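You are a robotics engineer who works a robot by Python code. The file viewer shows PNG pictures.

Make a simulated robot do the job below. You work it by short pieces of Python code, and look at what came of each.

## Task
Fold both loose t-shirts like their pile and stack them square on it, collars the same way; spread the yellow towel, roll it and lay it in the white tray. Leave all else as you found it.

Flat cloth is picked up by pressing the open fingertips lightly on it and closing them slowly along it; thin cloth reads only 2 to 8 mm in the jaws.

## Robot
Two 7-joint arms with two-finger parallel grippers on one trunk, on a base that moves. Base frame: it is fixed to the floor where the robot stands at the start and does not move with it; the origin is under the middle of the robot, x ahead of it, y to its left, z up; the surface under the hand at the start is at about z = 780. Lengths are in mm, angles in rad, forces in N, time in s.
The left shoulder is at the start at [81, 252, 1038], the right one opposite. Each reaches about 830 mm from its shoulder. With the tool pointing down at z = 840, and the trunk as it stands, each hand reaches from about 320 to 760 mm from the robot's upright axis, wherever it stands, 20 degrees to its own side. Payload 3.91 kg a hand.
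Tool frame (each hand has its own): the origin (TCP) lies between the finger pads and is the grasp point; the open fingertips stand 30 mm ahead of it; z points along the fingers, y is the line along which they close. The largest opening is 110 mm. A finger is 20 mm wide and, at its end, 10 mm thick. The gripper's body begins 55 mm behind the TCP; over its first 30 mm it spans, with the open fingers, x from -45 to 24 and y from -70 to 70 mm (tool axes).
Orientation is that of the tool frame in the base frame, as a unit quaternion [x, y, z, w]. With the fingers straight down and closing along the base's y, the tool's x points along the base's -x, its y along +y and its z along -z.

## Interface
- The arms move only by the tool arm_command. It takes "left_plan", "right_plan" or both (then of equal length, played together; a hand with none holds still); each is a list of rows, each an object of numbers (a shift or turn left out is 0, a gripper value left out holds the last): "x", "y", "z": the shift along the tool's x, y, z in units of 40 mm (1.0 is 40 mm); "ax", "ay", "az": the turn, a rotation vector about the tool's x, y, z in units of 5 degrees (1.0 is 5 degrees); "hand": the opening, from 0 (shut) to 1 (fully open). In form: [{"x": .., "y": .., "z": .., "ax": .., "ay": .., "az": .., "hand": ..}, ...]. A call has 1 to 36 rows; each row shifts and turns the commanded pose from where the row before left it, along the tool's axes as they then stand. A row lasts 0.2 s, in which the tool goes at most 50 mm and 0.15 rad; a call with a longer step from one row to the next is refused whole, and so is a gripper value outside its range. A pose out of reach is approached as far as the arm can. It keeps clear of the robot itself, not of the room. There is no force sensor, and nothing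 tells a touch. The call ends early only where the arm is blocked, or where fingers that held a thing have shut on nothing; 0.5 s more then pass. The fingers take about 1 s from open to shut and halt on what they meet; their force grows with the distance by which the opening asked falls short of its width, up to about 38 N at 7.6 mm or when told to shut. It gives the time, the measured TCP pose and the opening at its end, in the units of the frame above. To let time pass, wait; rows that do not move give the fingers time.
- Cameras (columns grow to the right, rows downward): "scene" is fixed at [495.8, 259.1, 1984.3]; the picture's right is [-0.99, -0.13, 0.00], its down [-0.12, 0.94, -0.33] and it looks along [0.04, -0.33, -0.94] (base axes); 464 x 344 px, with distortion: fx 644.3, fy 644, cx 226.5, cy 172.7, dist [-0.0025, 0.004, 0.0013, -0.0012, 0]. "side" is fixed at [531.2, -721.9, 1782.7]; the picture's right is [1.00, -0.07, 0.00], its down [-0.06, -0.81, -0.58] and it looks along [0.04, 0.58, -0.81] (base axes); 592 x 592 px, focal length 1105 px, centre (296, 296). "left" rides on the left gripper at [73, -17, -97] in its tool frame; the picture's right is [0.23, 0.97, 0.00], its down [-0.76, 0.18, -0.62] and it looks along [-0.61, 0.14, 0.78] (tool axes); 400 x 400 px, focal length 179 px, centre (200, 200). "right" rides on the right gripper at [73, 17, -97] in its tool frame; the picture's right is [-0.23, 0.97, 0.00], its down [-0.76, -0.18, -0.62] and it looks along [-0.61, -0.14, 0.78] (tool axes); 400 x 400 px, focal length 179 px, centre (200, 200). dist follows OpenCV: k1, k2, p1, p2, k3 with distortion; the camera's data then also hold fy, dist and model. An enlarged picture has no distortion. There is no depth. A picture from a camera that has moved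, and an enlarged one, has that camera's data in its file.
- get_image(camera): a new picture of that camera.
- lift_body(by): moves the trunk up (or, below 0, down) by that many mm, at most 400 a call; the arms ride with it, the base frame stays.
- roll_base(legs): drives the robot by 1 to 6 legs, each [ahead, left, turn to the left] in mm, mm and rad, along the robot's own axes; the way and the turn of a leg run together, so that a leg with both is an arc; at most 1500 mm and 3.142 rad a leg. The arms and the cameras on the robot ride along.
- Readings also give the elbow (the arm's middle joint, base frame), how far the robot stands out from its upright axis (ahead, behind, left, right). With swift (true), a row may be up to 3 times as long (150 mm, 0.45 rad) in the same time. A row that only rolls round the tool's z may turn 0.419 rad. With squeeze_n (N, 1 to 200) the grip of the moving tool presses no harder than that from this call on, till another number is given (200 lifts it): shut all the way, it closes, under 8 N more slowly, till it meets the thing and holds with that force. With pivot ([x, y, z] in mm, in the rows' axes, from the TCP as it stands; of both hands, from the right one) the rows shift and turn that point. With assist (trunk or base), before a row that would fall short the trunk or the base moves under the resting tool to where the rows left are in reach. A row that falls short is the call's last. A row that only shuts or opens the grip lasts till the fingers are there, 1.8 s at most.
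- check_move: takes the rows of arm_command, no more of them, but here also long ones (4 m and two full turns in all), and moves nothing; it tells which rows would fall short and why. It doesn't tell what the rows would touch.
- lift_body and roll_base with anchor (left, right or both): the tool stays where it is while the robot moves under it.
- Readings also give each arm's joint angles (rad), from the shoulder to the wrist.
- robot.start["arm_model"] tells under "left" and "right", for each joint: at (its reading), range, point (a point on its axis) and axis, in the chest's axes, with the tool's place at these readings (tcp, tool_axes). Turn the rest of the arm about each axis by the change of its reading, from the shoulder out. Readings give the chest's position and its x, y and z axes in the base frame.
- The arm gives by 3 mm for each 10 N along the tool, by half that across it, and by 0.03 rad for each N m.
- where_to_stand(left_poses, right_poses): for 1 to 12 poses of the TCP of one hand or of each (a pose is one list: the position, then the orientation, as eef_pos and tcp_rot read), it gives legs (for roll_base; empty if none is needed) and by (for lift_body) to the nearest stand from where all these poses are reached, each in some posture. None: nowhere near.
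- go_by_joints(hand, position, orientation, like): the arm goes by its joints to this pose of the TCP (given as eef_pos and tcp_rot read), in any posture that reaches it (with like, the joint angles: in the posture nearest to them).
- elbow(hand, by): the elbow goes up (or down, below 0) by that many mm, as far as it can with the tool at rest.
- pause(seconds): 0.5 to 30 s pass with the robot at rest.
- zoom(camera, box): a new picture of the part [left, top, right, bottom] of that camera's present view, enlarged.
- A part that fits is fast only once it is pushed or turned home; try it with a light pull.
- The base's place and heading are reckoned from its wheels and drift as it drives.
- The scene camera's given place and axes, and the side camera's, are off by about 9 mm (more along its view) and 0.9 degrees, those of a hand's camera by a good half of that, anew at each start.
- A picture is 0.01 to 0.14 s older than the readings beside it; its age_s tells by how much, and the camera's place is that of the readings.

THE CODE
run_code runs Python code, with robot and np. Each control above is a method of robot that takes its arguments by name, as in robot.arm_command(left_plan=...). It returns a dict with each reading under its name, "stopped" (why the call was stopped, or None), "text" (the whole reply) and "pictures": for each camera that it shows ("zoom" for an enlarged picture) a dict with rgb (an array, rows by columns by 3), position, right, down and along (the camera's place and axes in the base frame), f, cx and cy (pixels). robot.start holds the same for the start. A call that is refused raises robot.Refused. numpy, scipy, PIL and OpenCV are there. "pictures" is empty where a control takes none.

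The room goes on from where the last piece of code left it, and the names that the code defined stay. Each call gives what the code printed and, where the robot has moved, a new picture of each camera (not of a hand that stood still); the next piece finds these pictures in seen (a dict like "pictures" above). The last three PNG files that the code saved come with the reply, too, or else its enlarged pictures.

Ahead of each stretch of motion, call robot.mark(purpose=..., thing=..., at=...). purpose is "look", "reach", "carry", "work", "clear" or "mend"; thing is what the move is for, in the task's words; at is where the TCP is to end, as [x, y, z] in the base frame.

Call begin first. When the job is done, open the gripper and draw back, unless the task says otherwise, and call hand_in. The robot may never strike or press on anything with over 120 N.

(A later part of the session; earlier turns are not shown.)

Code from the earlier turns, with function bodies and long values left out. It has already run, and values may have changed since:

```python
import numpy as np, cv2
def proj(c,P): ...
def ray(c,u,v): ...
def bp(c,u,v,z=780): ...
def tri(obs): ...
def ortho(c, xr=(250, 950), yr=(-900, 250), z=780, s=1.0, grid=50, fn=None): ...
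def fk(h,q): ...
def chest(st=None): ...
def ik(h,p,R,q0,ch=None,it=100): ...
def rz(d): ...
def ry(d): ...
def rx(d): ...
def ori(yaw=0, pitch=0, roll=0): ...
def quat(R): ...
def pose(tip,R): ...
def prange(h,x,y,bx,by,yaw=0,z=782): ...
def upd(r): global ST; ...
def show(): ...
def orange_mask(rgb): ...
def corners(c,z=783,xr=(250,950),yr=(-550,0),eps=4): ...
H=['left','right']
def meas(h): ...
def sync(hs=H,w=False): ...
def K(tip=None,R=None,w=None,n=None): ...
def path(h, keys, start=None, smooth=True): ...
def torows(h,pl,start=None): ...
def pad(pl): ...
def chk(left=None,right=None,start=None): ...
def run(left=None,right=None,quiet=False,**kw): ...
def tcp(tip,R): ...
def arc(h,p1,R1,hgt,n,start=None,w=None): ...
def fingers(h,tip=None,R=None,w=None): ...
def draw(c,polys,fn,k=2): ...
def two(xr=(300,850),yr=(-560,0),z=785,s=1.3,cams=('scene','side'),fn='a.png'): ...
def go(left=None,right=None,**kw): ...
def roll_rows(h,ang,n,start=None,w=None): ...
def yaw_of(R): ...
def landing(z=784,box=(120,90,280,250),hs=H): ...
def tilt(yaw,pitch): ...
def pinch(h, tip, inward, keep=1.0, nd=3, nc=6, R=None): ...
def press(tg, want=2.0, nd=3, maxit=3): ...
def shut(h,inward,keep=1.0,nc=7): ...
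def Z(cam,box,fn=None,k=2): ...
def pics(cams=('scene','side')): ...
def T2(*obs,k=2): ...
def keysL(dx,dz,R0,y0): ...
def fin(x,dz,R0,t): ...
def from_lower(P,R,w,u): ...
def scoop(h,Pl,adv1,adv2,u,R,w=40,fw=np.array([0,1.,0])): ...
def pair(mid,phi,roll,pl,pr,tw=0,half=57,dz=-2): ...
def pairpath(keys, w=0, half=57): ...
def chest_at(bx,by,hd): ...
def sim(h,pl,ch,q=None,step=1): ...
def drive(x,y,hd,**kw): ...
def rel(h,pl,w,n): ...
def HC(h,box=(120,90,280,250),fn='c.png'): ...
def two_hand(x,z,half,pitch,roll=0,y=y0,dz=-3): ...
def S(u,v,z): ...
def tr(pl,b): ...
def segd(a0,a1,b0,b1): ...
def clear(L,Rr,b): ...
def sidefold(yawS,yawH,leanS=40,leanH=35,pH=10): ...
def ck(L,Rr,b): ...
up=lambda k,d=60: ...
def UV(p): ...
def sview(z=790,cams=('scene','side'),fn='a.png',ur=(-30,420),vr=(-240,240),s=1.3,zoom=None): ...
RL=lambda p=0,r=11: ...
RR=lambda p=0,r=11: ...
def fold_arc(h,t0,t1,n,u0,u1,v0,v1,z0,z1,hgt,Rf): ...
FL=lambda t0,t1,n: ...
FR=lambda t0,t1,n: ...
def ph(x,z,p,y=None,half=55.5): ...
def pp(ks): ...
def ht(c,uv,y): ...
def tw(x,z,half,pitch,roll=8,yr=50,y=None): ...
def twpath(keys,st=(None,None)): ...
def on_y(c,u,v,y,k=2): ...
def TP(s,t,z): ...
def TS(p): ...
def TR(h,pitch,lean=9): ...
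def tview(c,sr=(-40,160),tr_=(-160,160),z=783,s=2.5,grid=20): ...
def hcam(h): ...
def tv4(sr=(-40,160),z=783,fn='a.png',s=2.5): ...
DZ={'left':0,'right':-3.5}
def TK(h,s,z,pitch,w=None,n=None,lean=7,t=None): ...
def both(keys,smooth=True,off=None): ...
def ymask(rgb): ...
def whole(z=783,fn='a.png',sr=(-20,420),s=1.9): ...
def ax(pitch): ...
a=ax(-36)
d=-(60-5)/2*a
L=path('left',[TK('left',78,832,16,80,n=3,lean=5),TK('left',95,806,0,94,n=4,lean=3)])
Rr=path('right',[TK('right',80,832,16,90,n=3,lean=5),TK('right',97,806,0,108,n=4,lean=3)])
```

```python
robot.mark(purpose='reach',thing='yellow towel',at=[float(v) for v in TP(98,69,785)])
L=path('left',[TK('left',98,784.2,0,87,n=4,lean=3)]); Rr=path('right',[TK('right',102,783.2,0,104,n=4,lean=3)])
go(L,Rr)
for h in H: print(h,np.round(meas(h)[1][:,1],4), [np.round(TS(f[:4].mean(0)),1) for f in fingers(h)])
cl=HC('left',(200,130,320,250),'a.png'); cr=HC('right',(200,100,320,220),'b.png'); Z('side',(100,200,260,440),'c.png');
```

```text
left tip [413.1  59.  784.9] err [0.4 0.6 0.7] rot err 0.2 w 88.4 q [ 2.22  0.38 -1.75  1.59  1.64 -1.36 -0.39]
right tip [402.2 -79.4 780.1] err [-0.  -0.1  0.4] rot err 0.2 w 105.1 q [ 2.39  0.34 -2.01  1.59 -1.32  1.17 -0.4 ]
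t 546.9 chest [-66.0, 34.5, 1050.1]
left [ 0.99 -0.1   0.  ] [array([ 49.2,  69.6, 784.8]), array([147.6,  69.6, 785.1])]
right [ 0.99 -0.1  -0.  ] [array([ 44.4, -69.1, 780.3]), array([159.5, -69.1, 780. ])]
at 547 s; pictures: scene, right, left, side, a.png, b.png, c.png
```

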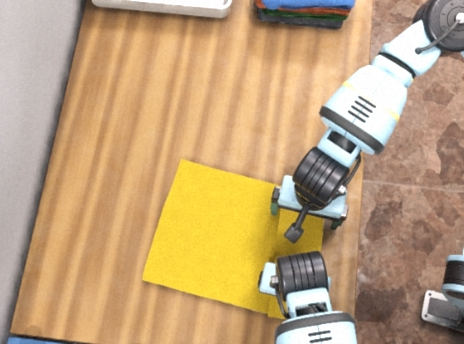

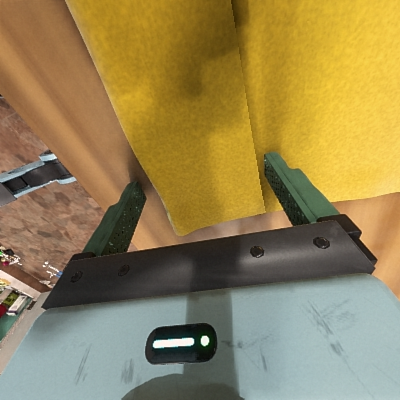

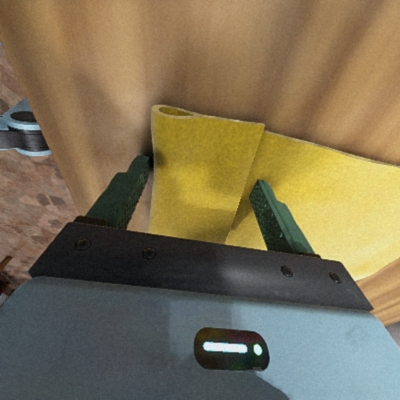

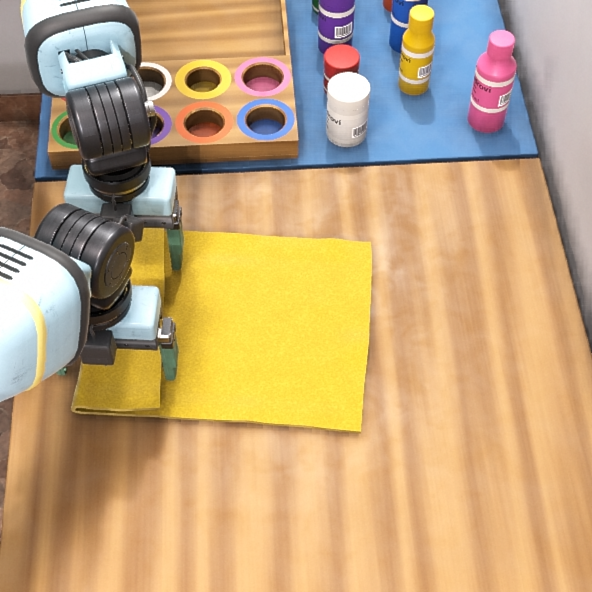

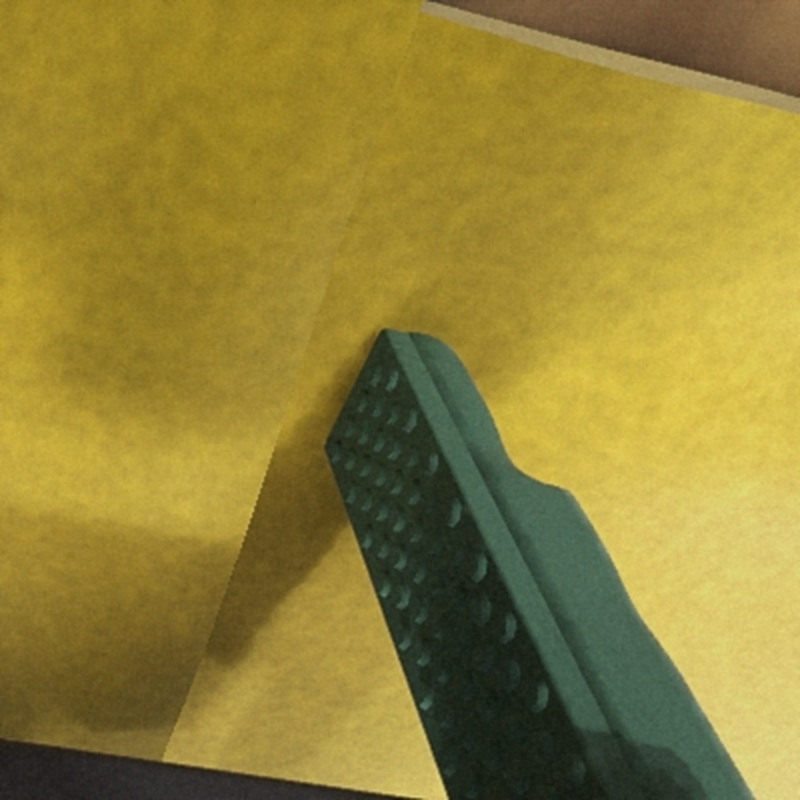

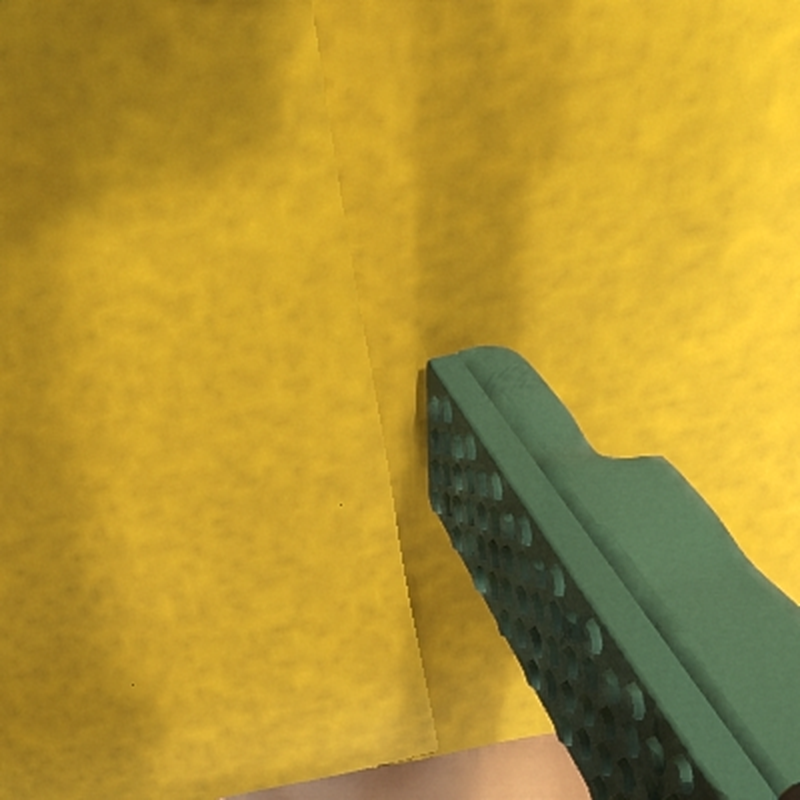

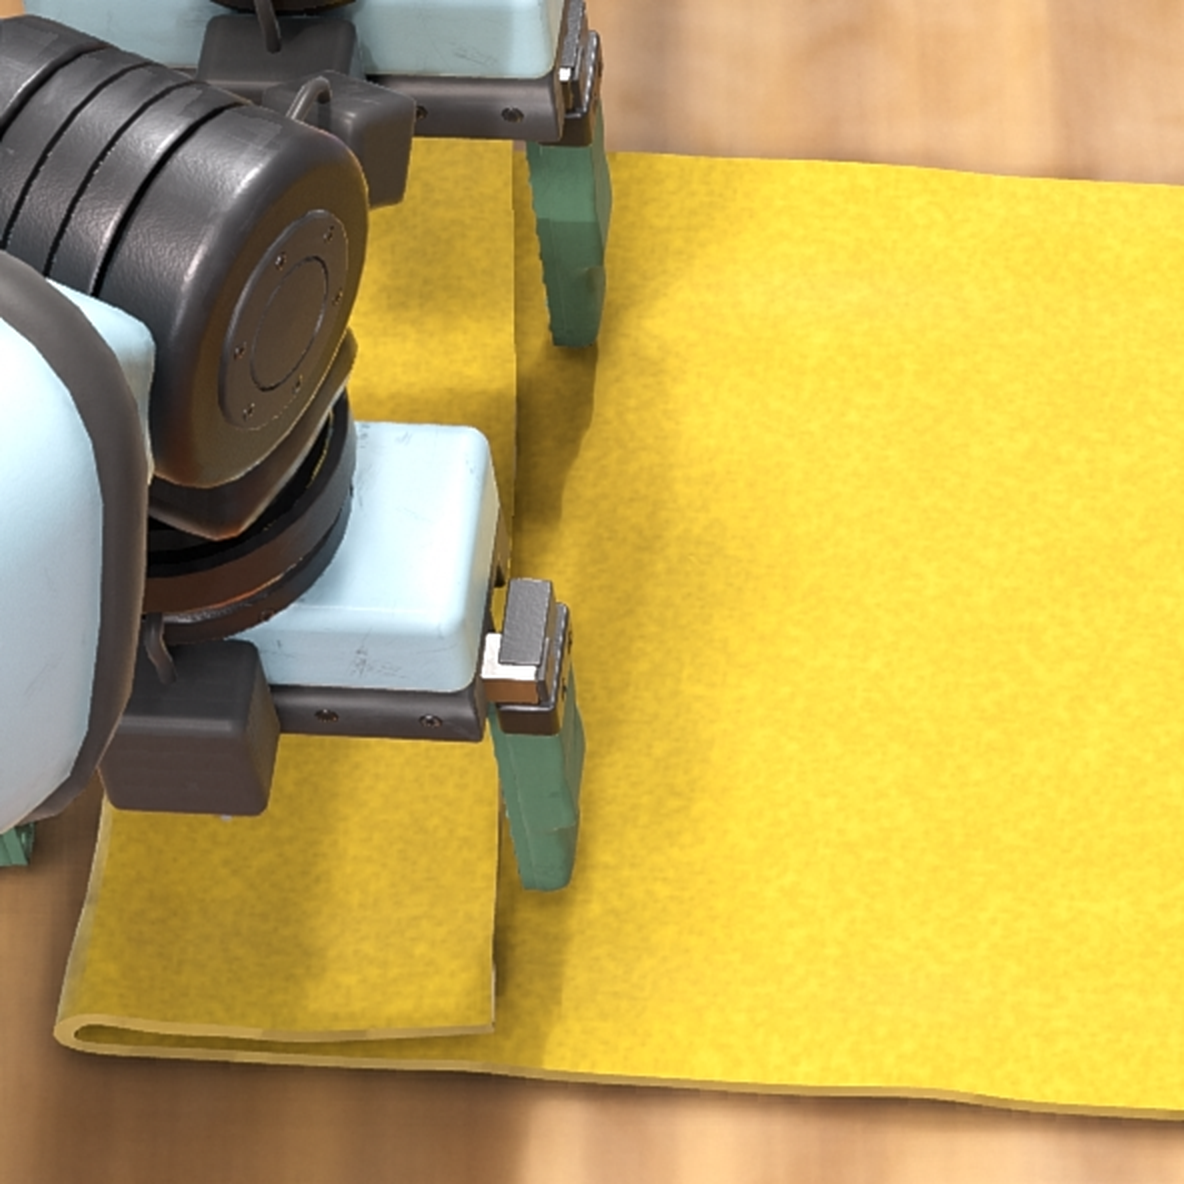

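```python
robot.mark(purpose='work',thing='yellow towel',at=[float(v) for v in TP(58,69,786)])
L=path('left',[TK('left',98,785.8,0,87,n=1,lean=3),TK('left',98-15,785.8,0,57,n=5,lean=3)],smooth=False)
Rr=path('right',[TK('right',102,784.6,0,104,n=1,lean=3),TK('right',102-20,784.6,0,64,n=5,lean=3)],smooth=False)
go(L,Rr)
cl=HC('left',(100,50,300,250),'a.png'); cr=HC('right',(100,50,300,250),'b.png'); Z('side',(40,200,280,440),'c.png');
```

```text
left tip [398.5  60.9 785.6] err [ 0.8  0.9 -0.2] rot err 0.2 w 56.2 q [ 2.24  0.4  -1.77  1.65  1.65 -1.35 -0.35]
right tip [381.6 -77.  780.8] err [-0.8  0.2 -0.3] rot err 0.1 w 62.2 q [ 2.42  0.36 -2.03  1.68 -1.33  1.14 -0.34]
t 548.5 chest [-65.8, 34.6, 1049.5]
at 548 s; pictures: scene, right, left, side, a.png, b.png, c.png
```

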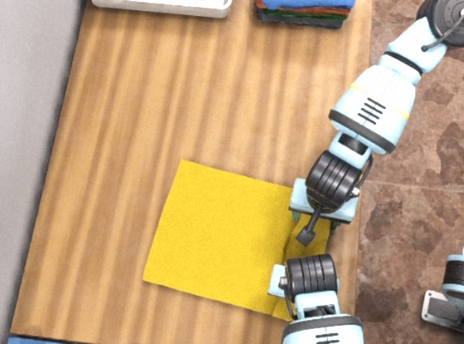

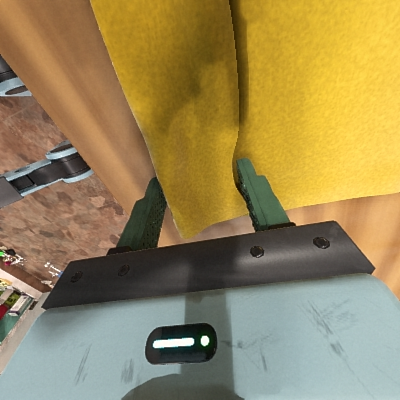

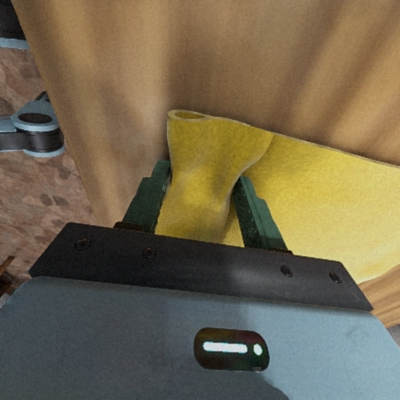

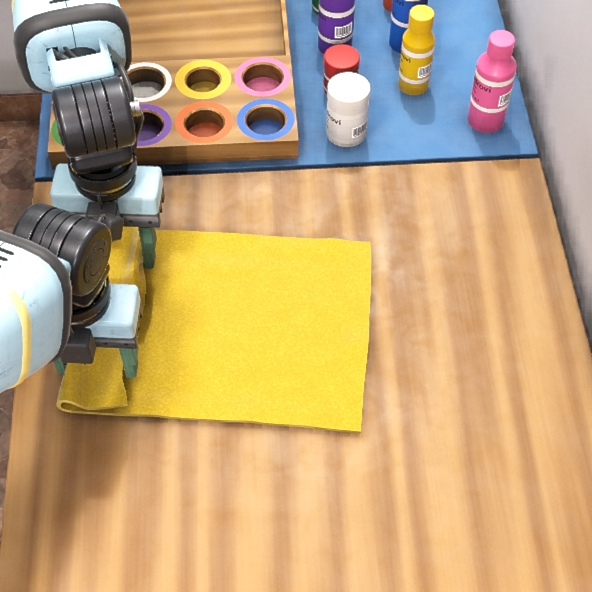

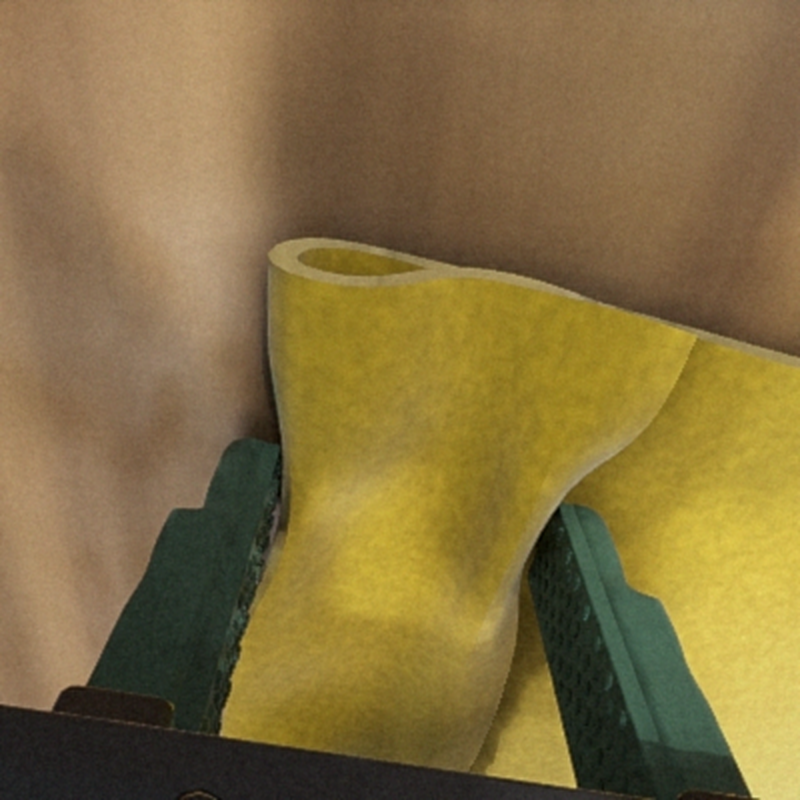

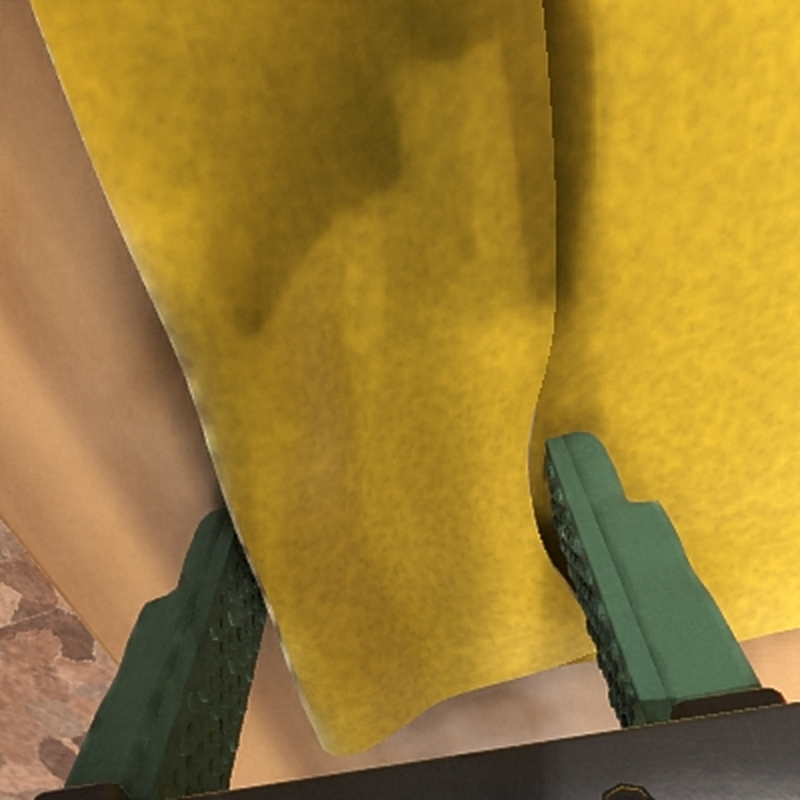

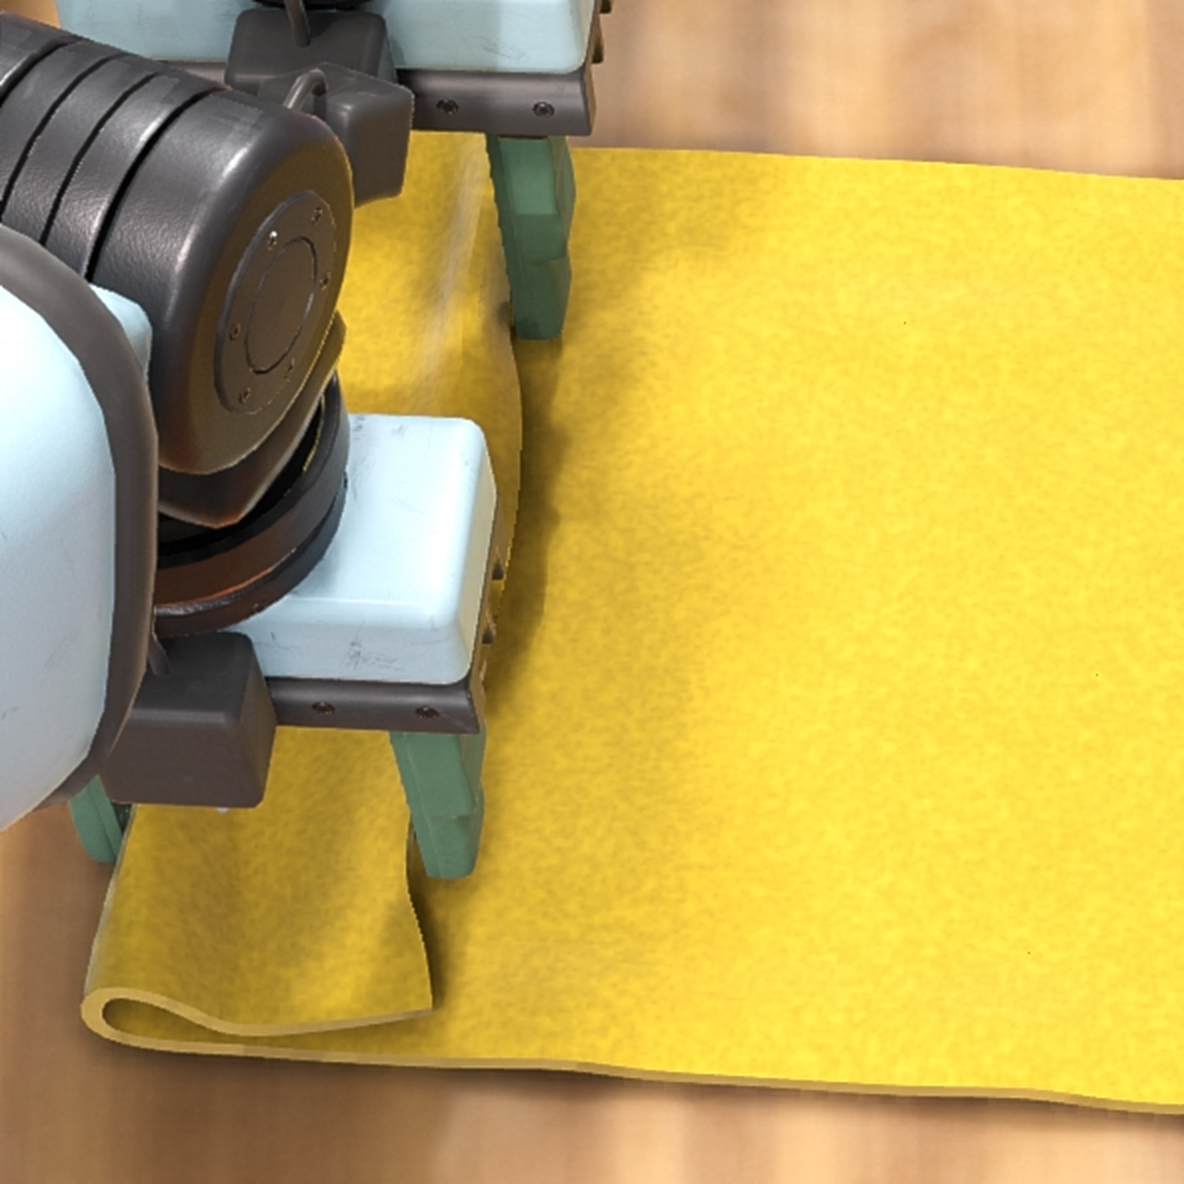

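```python
L=path('left',[TK('left',68,785.8,0,26,n=5,lean=3)],smooth=False)
Rr=path('right',[TK('right',65,784.8,0,26,n=5,lean=3)],smooth=False)
go(L,Rr)
cl=HC('left',(100,50,300,250),'a.png'); cr=HC('right',(100,50,300,250),'b.png'); Z('side',(40,200,280,440),'c.png');
```

```text
left tip [383.5  62.5 786.4] err [0.7 0.9 0.6] rot err 0.3 w 24.4 q [ 2.24  0.42 -1.77  1.72  1.64 -1.35 -0.3 ]
right tip [364.5 -75.4 781.4] err [-1.   0.   0.1] rot err 0.3 w 24.1 q [ 2.44  0.38 -2.04  1.76 -1.35  1.12 -0.28]
t 550.1 chest [-65.9, 34.6, 1049.6]
at 550 s; pictures: scene, right, left, side, a.png, b.png, c.png
```

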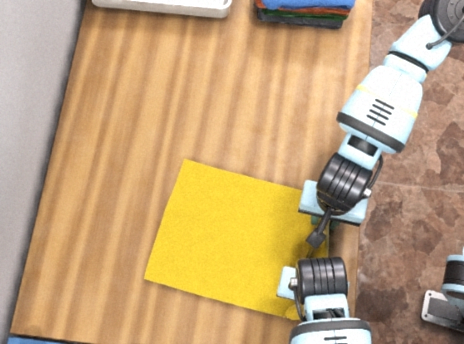

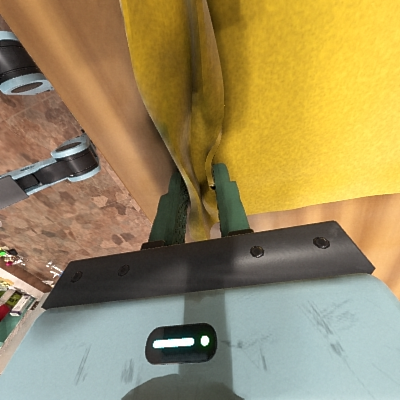

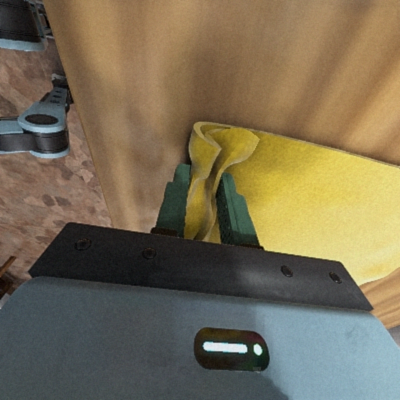

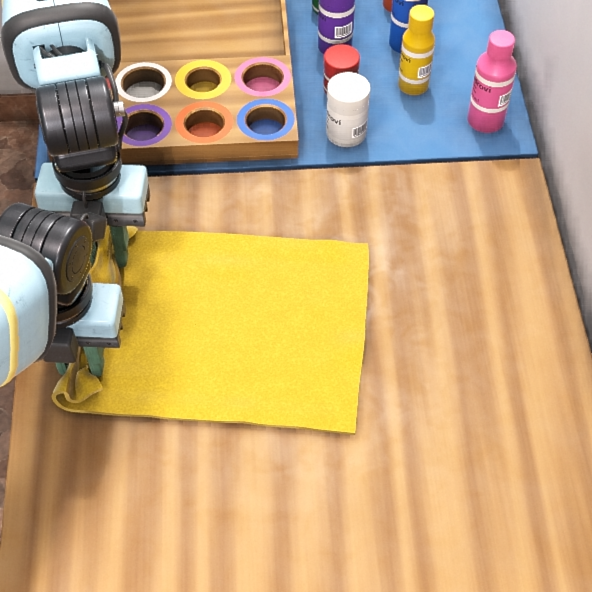

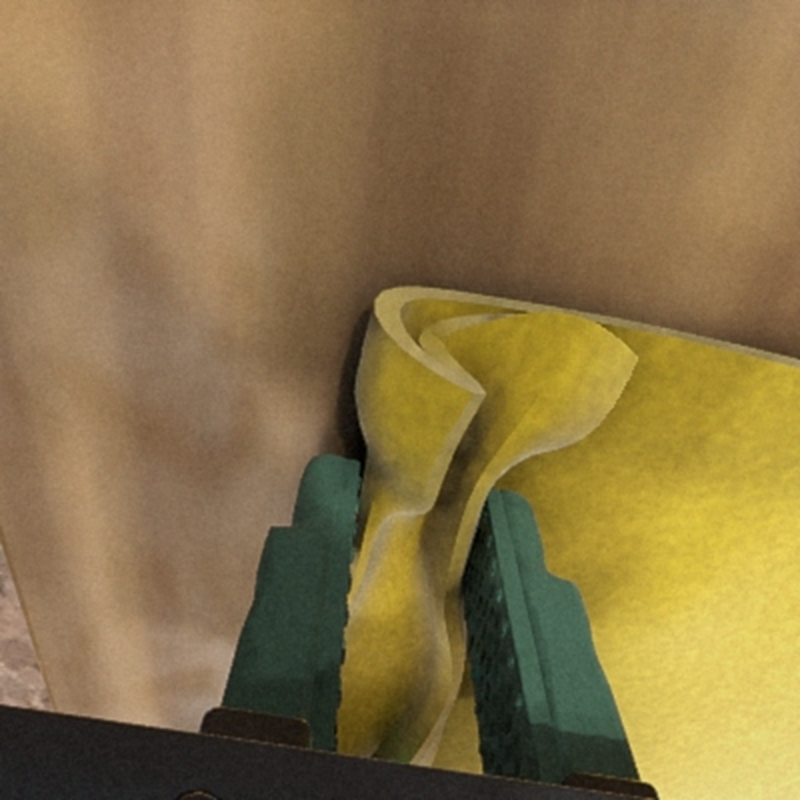

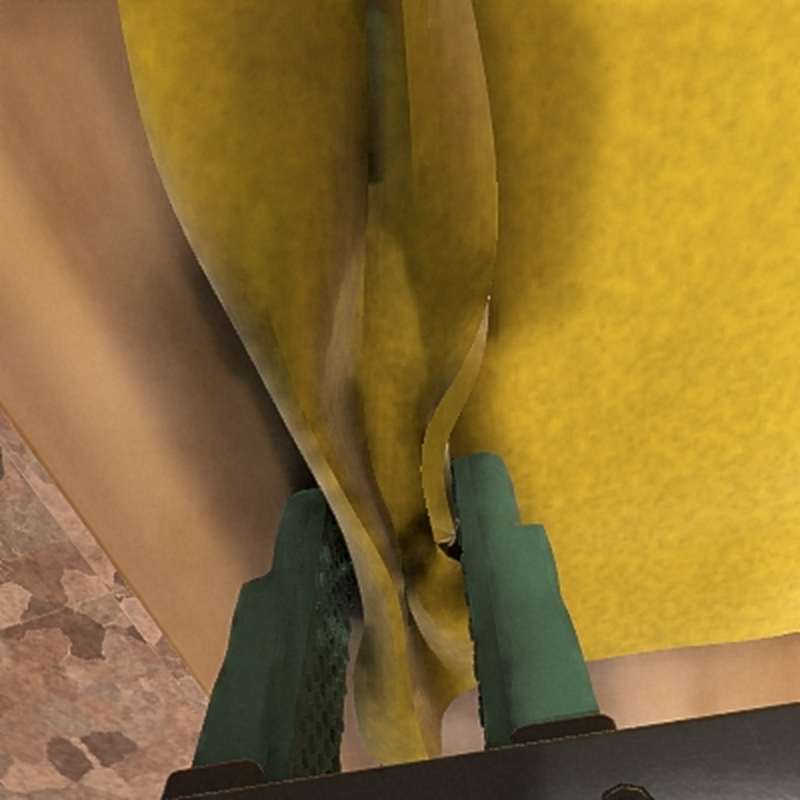

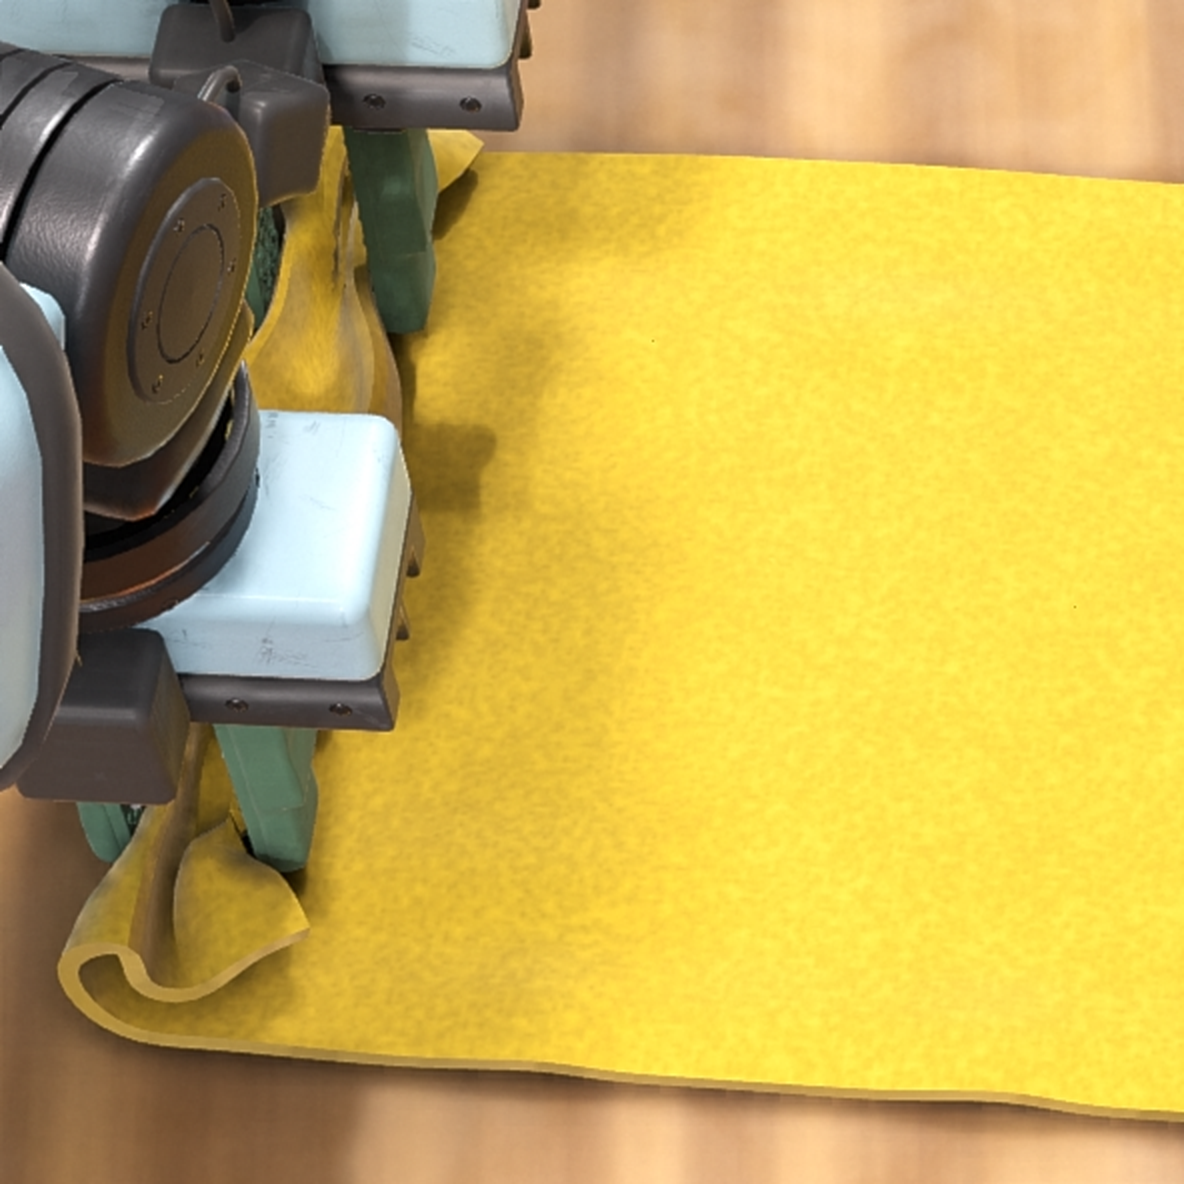

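```python
L=path('left',[TK('left',60,786,0,0,n=4,lean=3),TK('left',60,786,0,0,n=1,lean=3),TK('left',63,793,-20,0,n=3,lean=5),TK('left',70,795,-46,0,n=4,lean=6)],smooth=False)
Rr=path('right',[TK('right',57,785,0,0,n=4,lean=3),TK('right',57,785,0,0,n=1,lean=3),TK('right',59,792,-20,0,n=3,lean=5),TK('right',65,794,-46,0,n=4,lean=6)],smooth=False)
robot.mark(purpose='work',thing='yellow towel',at=[float(v) for v in TP(70,69,795)])
go(L,Rr)
cl=HC('left',(100,50,300,250),'b.png'); cr=HC('right',(100,30,300,230),'c.png'); tv4((0,180),790)
```

```text
left tip [385.5  61.3 795.2] err [0.7 0.  0.2] rot err 0.3 w 8.1 q [ 2.04  0.09 -1.67  0.75  2.17 -1.97 -0.8 ]
right tip [364.3 -75.  790.5] err [-1.1  0.4 -0. ] rot err 0.5 w 8.1 q [ 2.12  0.13 -1.89  0.86 -0.77  1.84 -0.8 ]
t 553.0 chest [-66.0, 34.5, 1050.2]
at 555 s; pictures: scene, right, left, side, b.png, c.png, a.png
```

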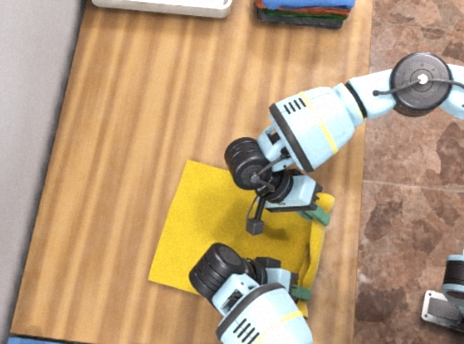

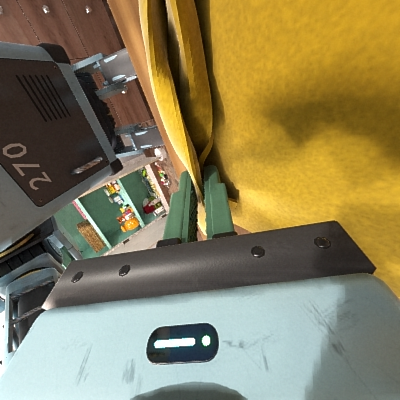

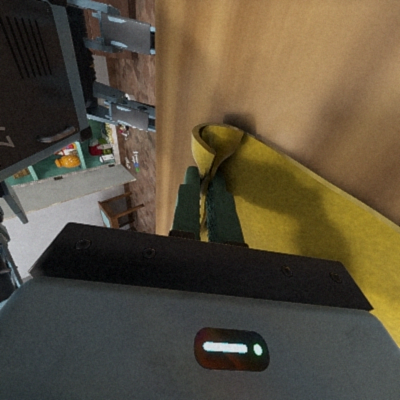

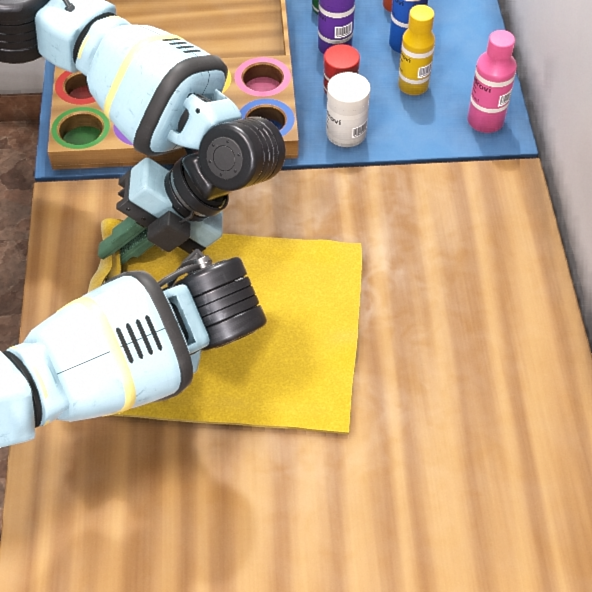

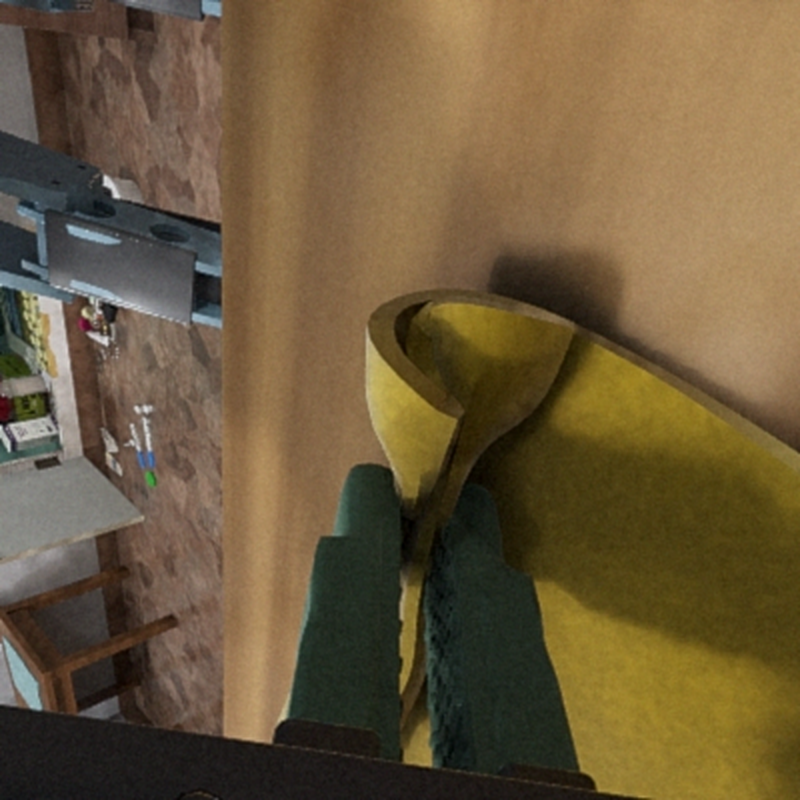

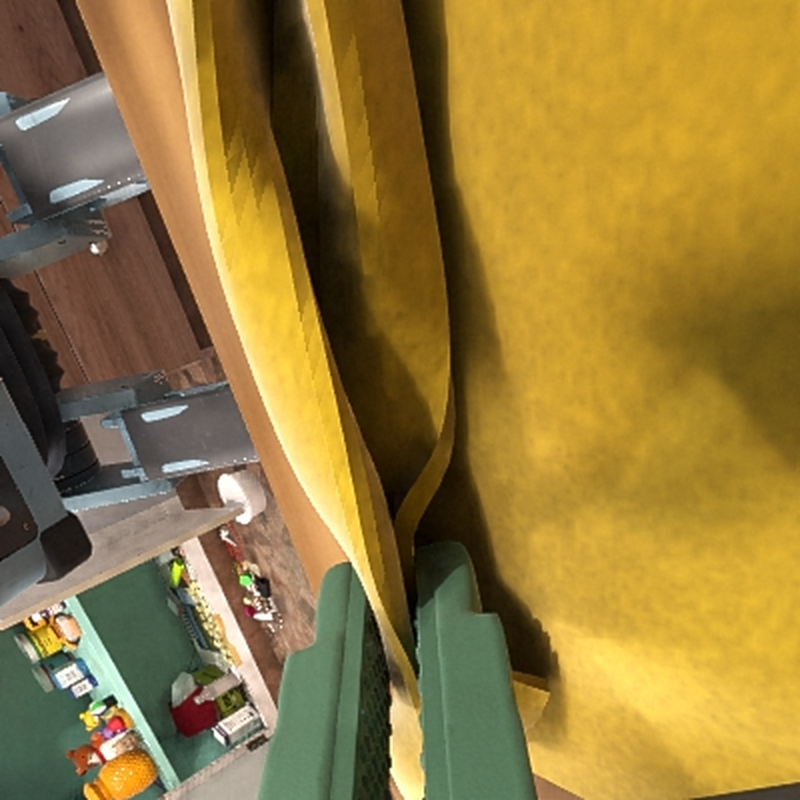

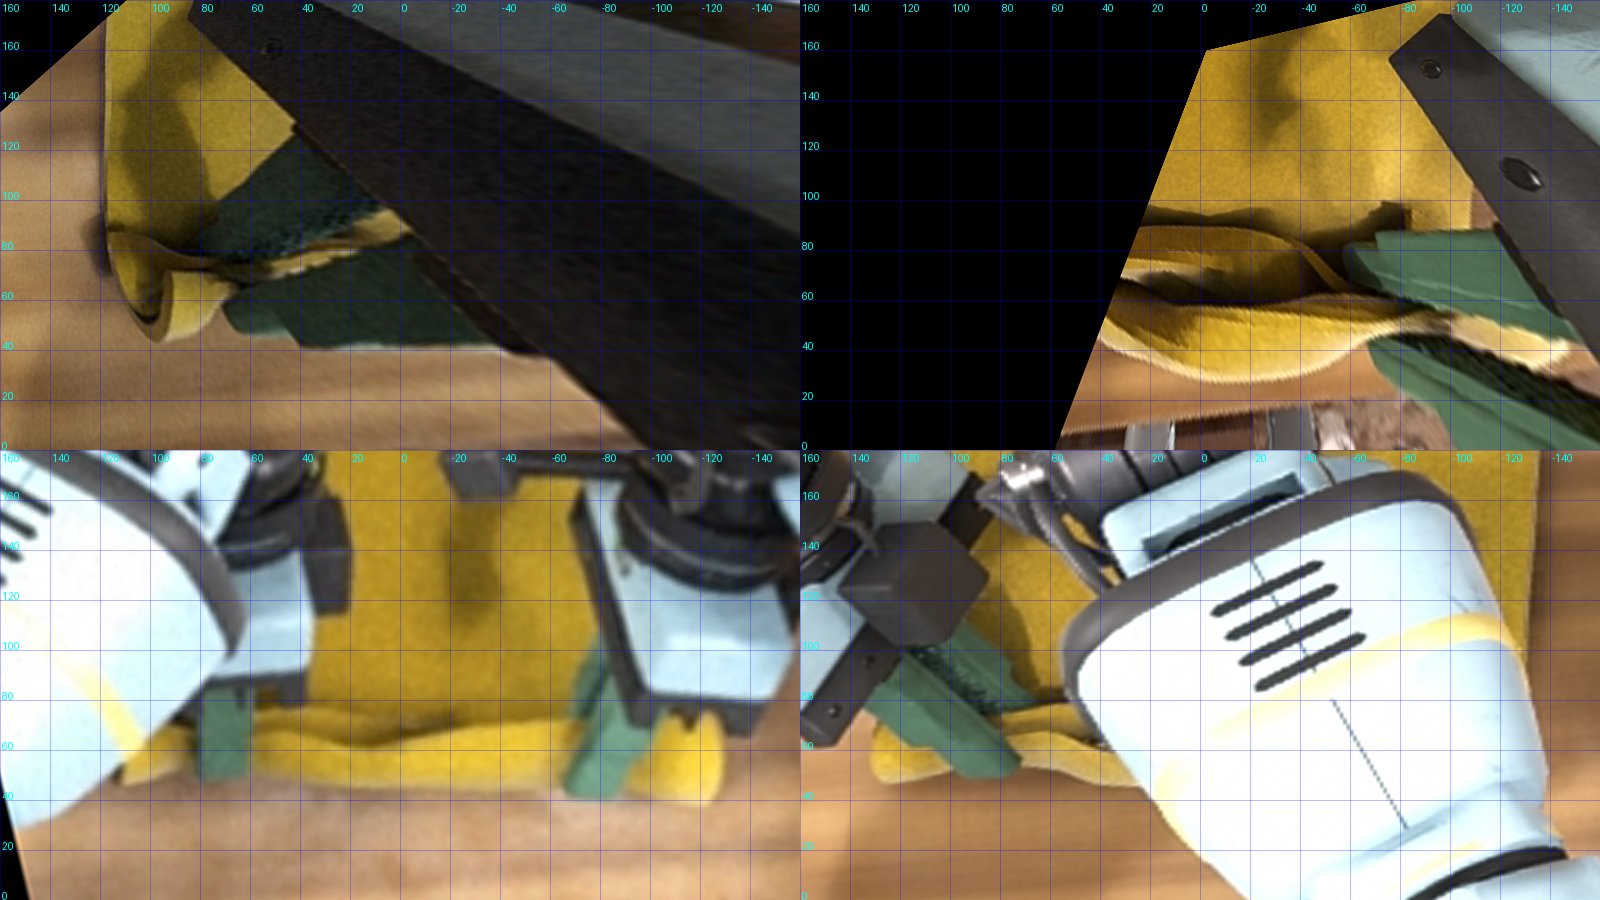

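```python
L,Rr=both([(84,794,-36,0,2),(84,794,-36,8,1),(77,799,-36,26,3),(94,812,-30,30,3),(92,832,-16,40,2),(72,840,10,46,4),(54,826,38,46,4)],smooth=False,off={'left':0,'right':-4})
chk(L,Rr)
robot.mark(purpose='work',thing='yellow towel',at=[float(v) for v in TP(54,69,826)])
go(L,Rr)
cl=HC('left',(100,50,300,250),'b.png'); Z('side',(0,200,260,460),'c.png'); tv4((0,180),790)
```

```text
check: every row is in reach
left tip [368.9  63.7 825.4] err [-0.   0.7 -0.6] rot err 0.2 w 44.4 q [ 2.34  0.52 -1.9   2.28  0.84 -1.33  0.3 ]
right tip [350.1 -73.4 822.1] err [-0.4  0.4 -0.4] rot err 0.3 w 46.2 q [ 2.55  0.42 -2.12  2.3  -2.27  1.18  0.51]
t 559.1 chest [-65.8, 34.4, 1049.6]
at 559 s; pictures: scene, right, left, side, b.png, c.png, a.png
```

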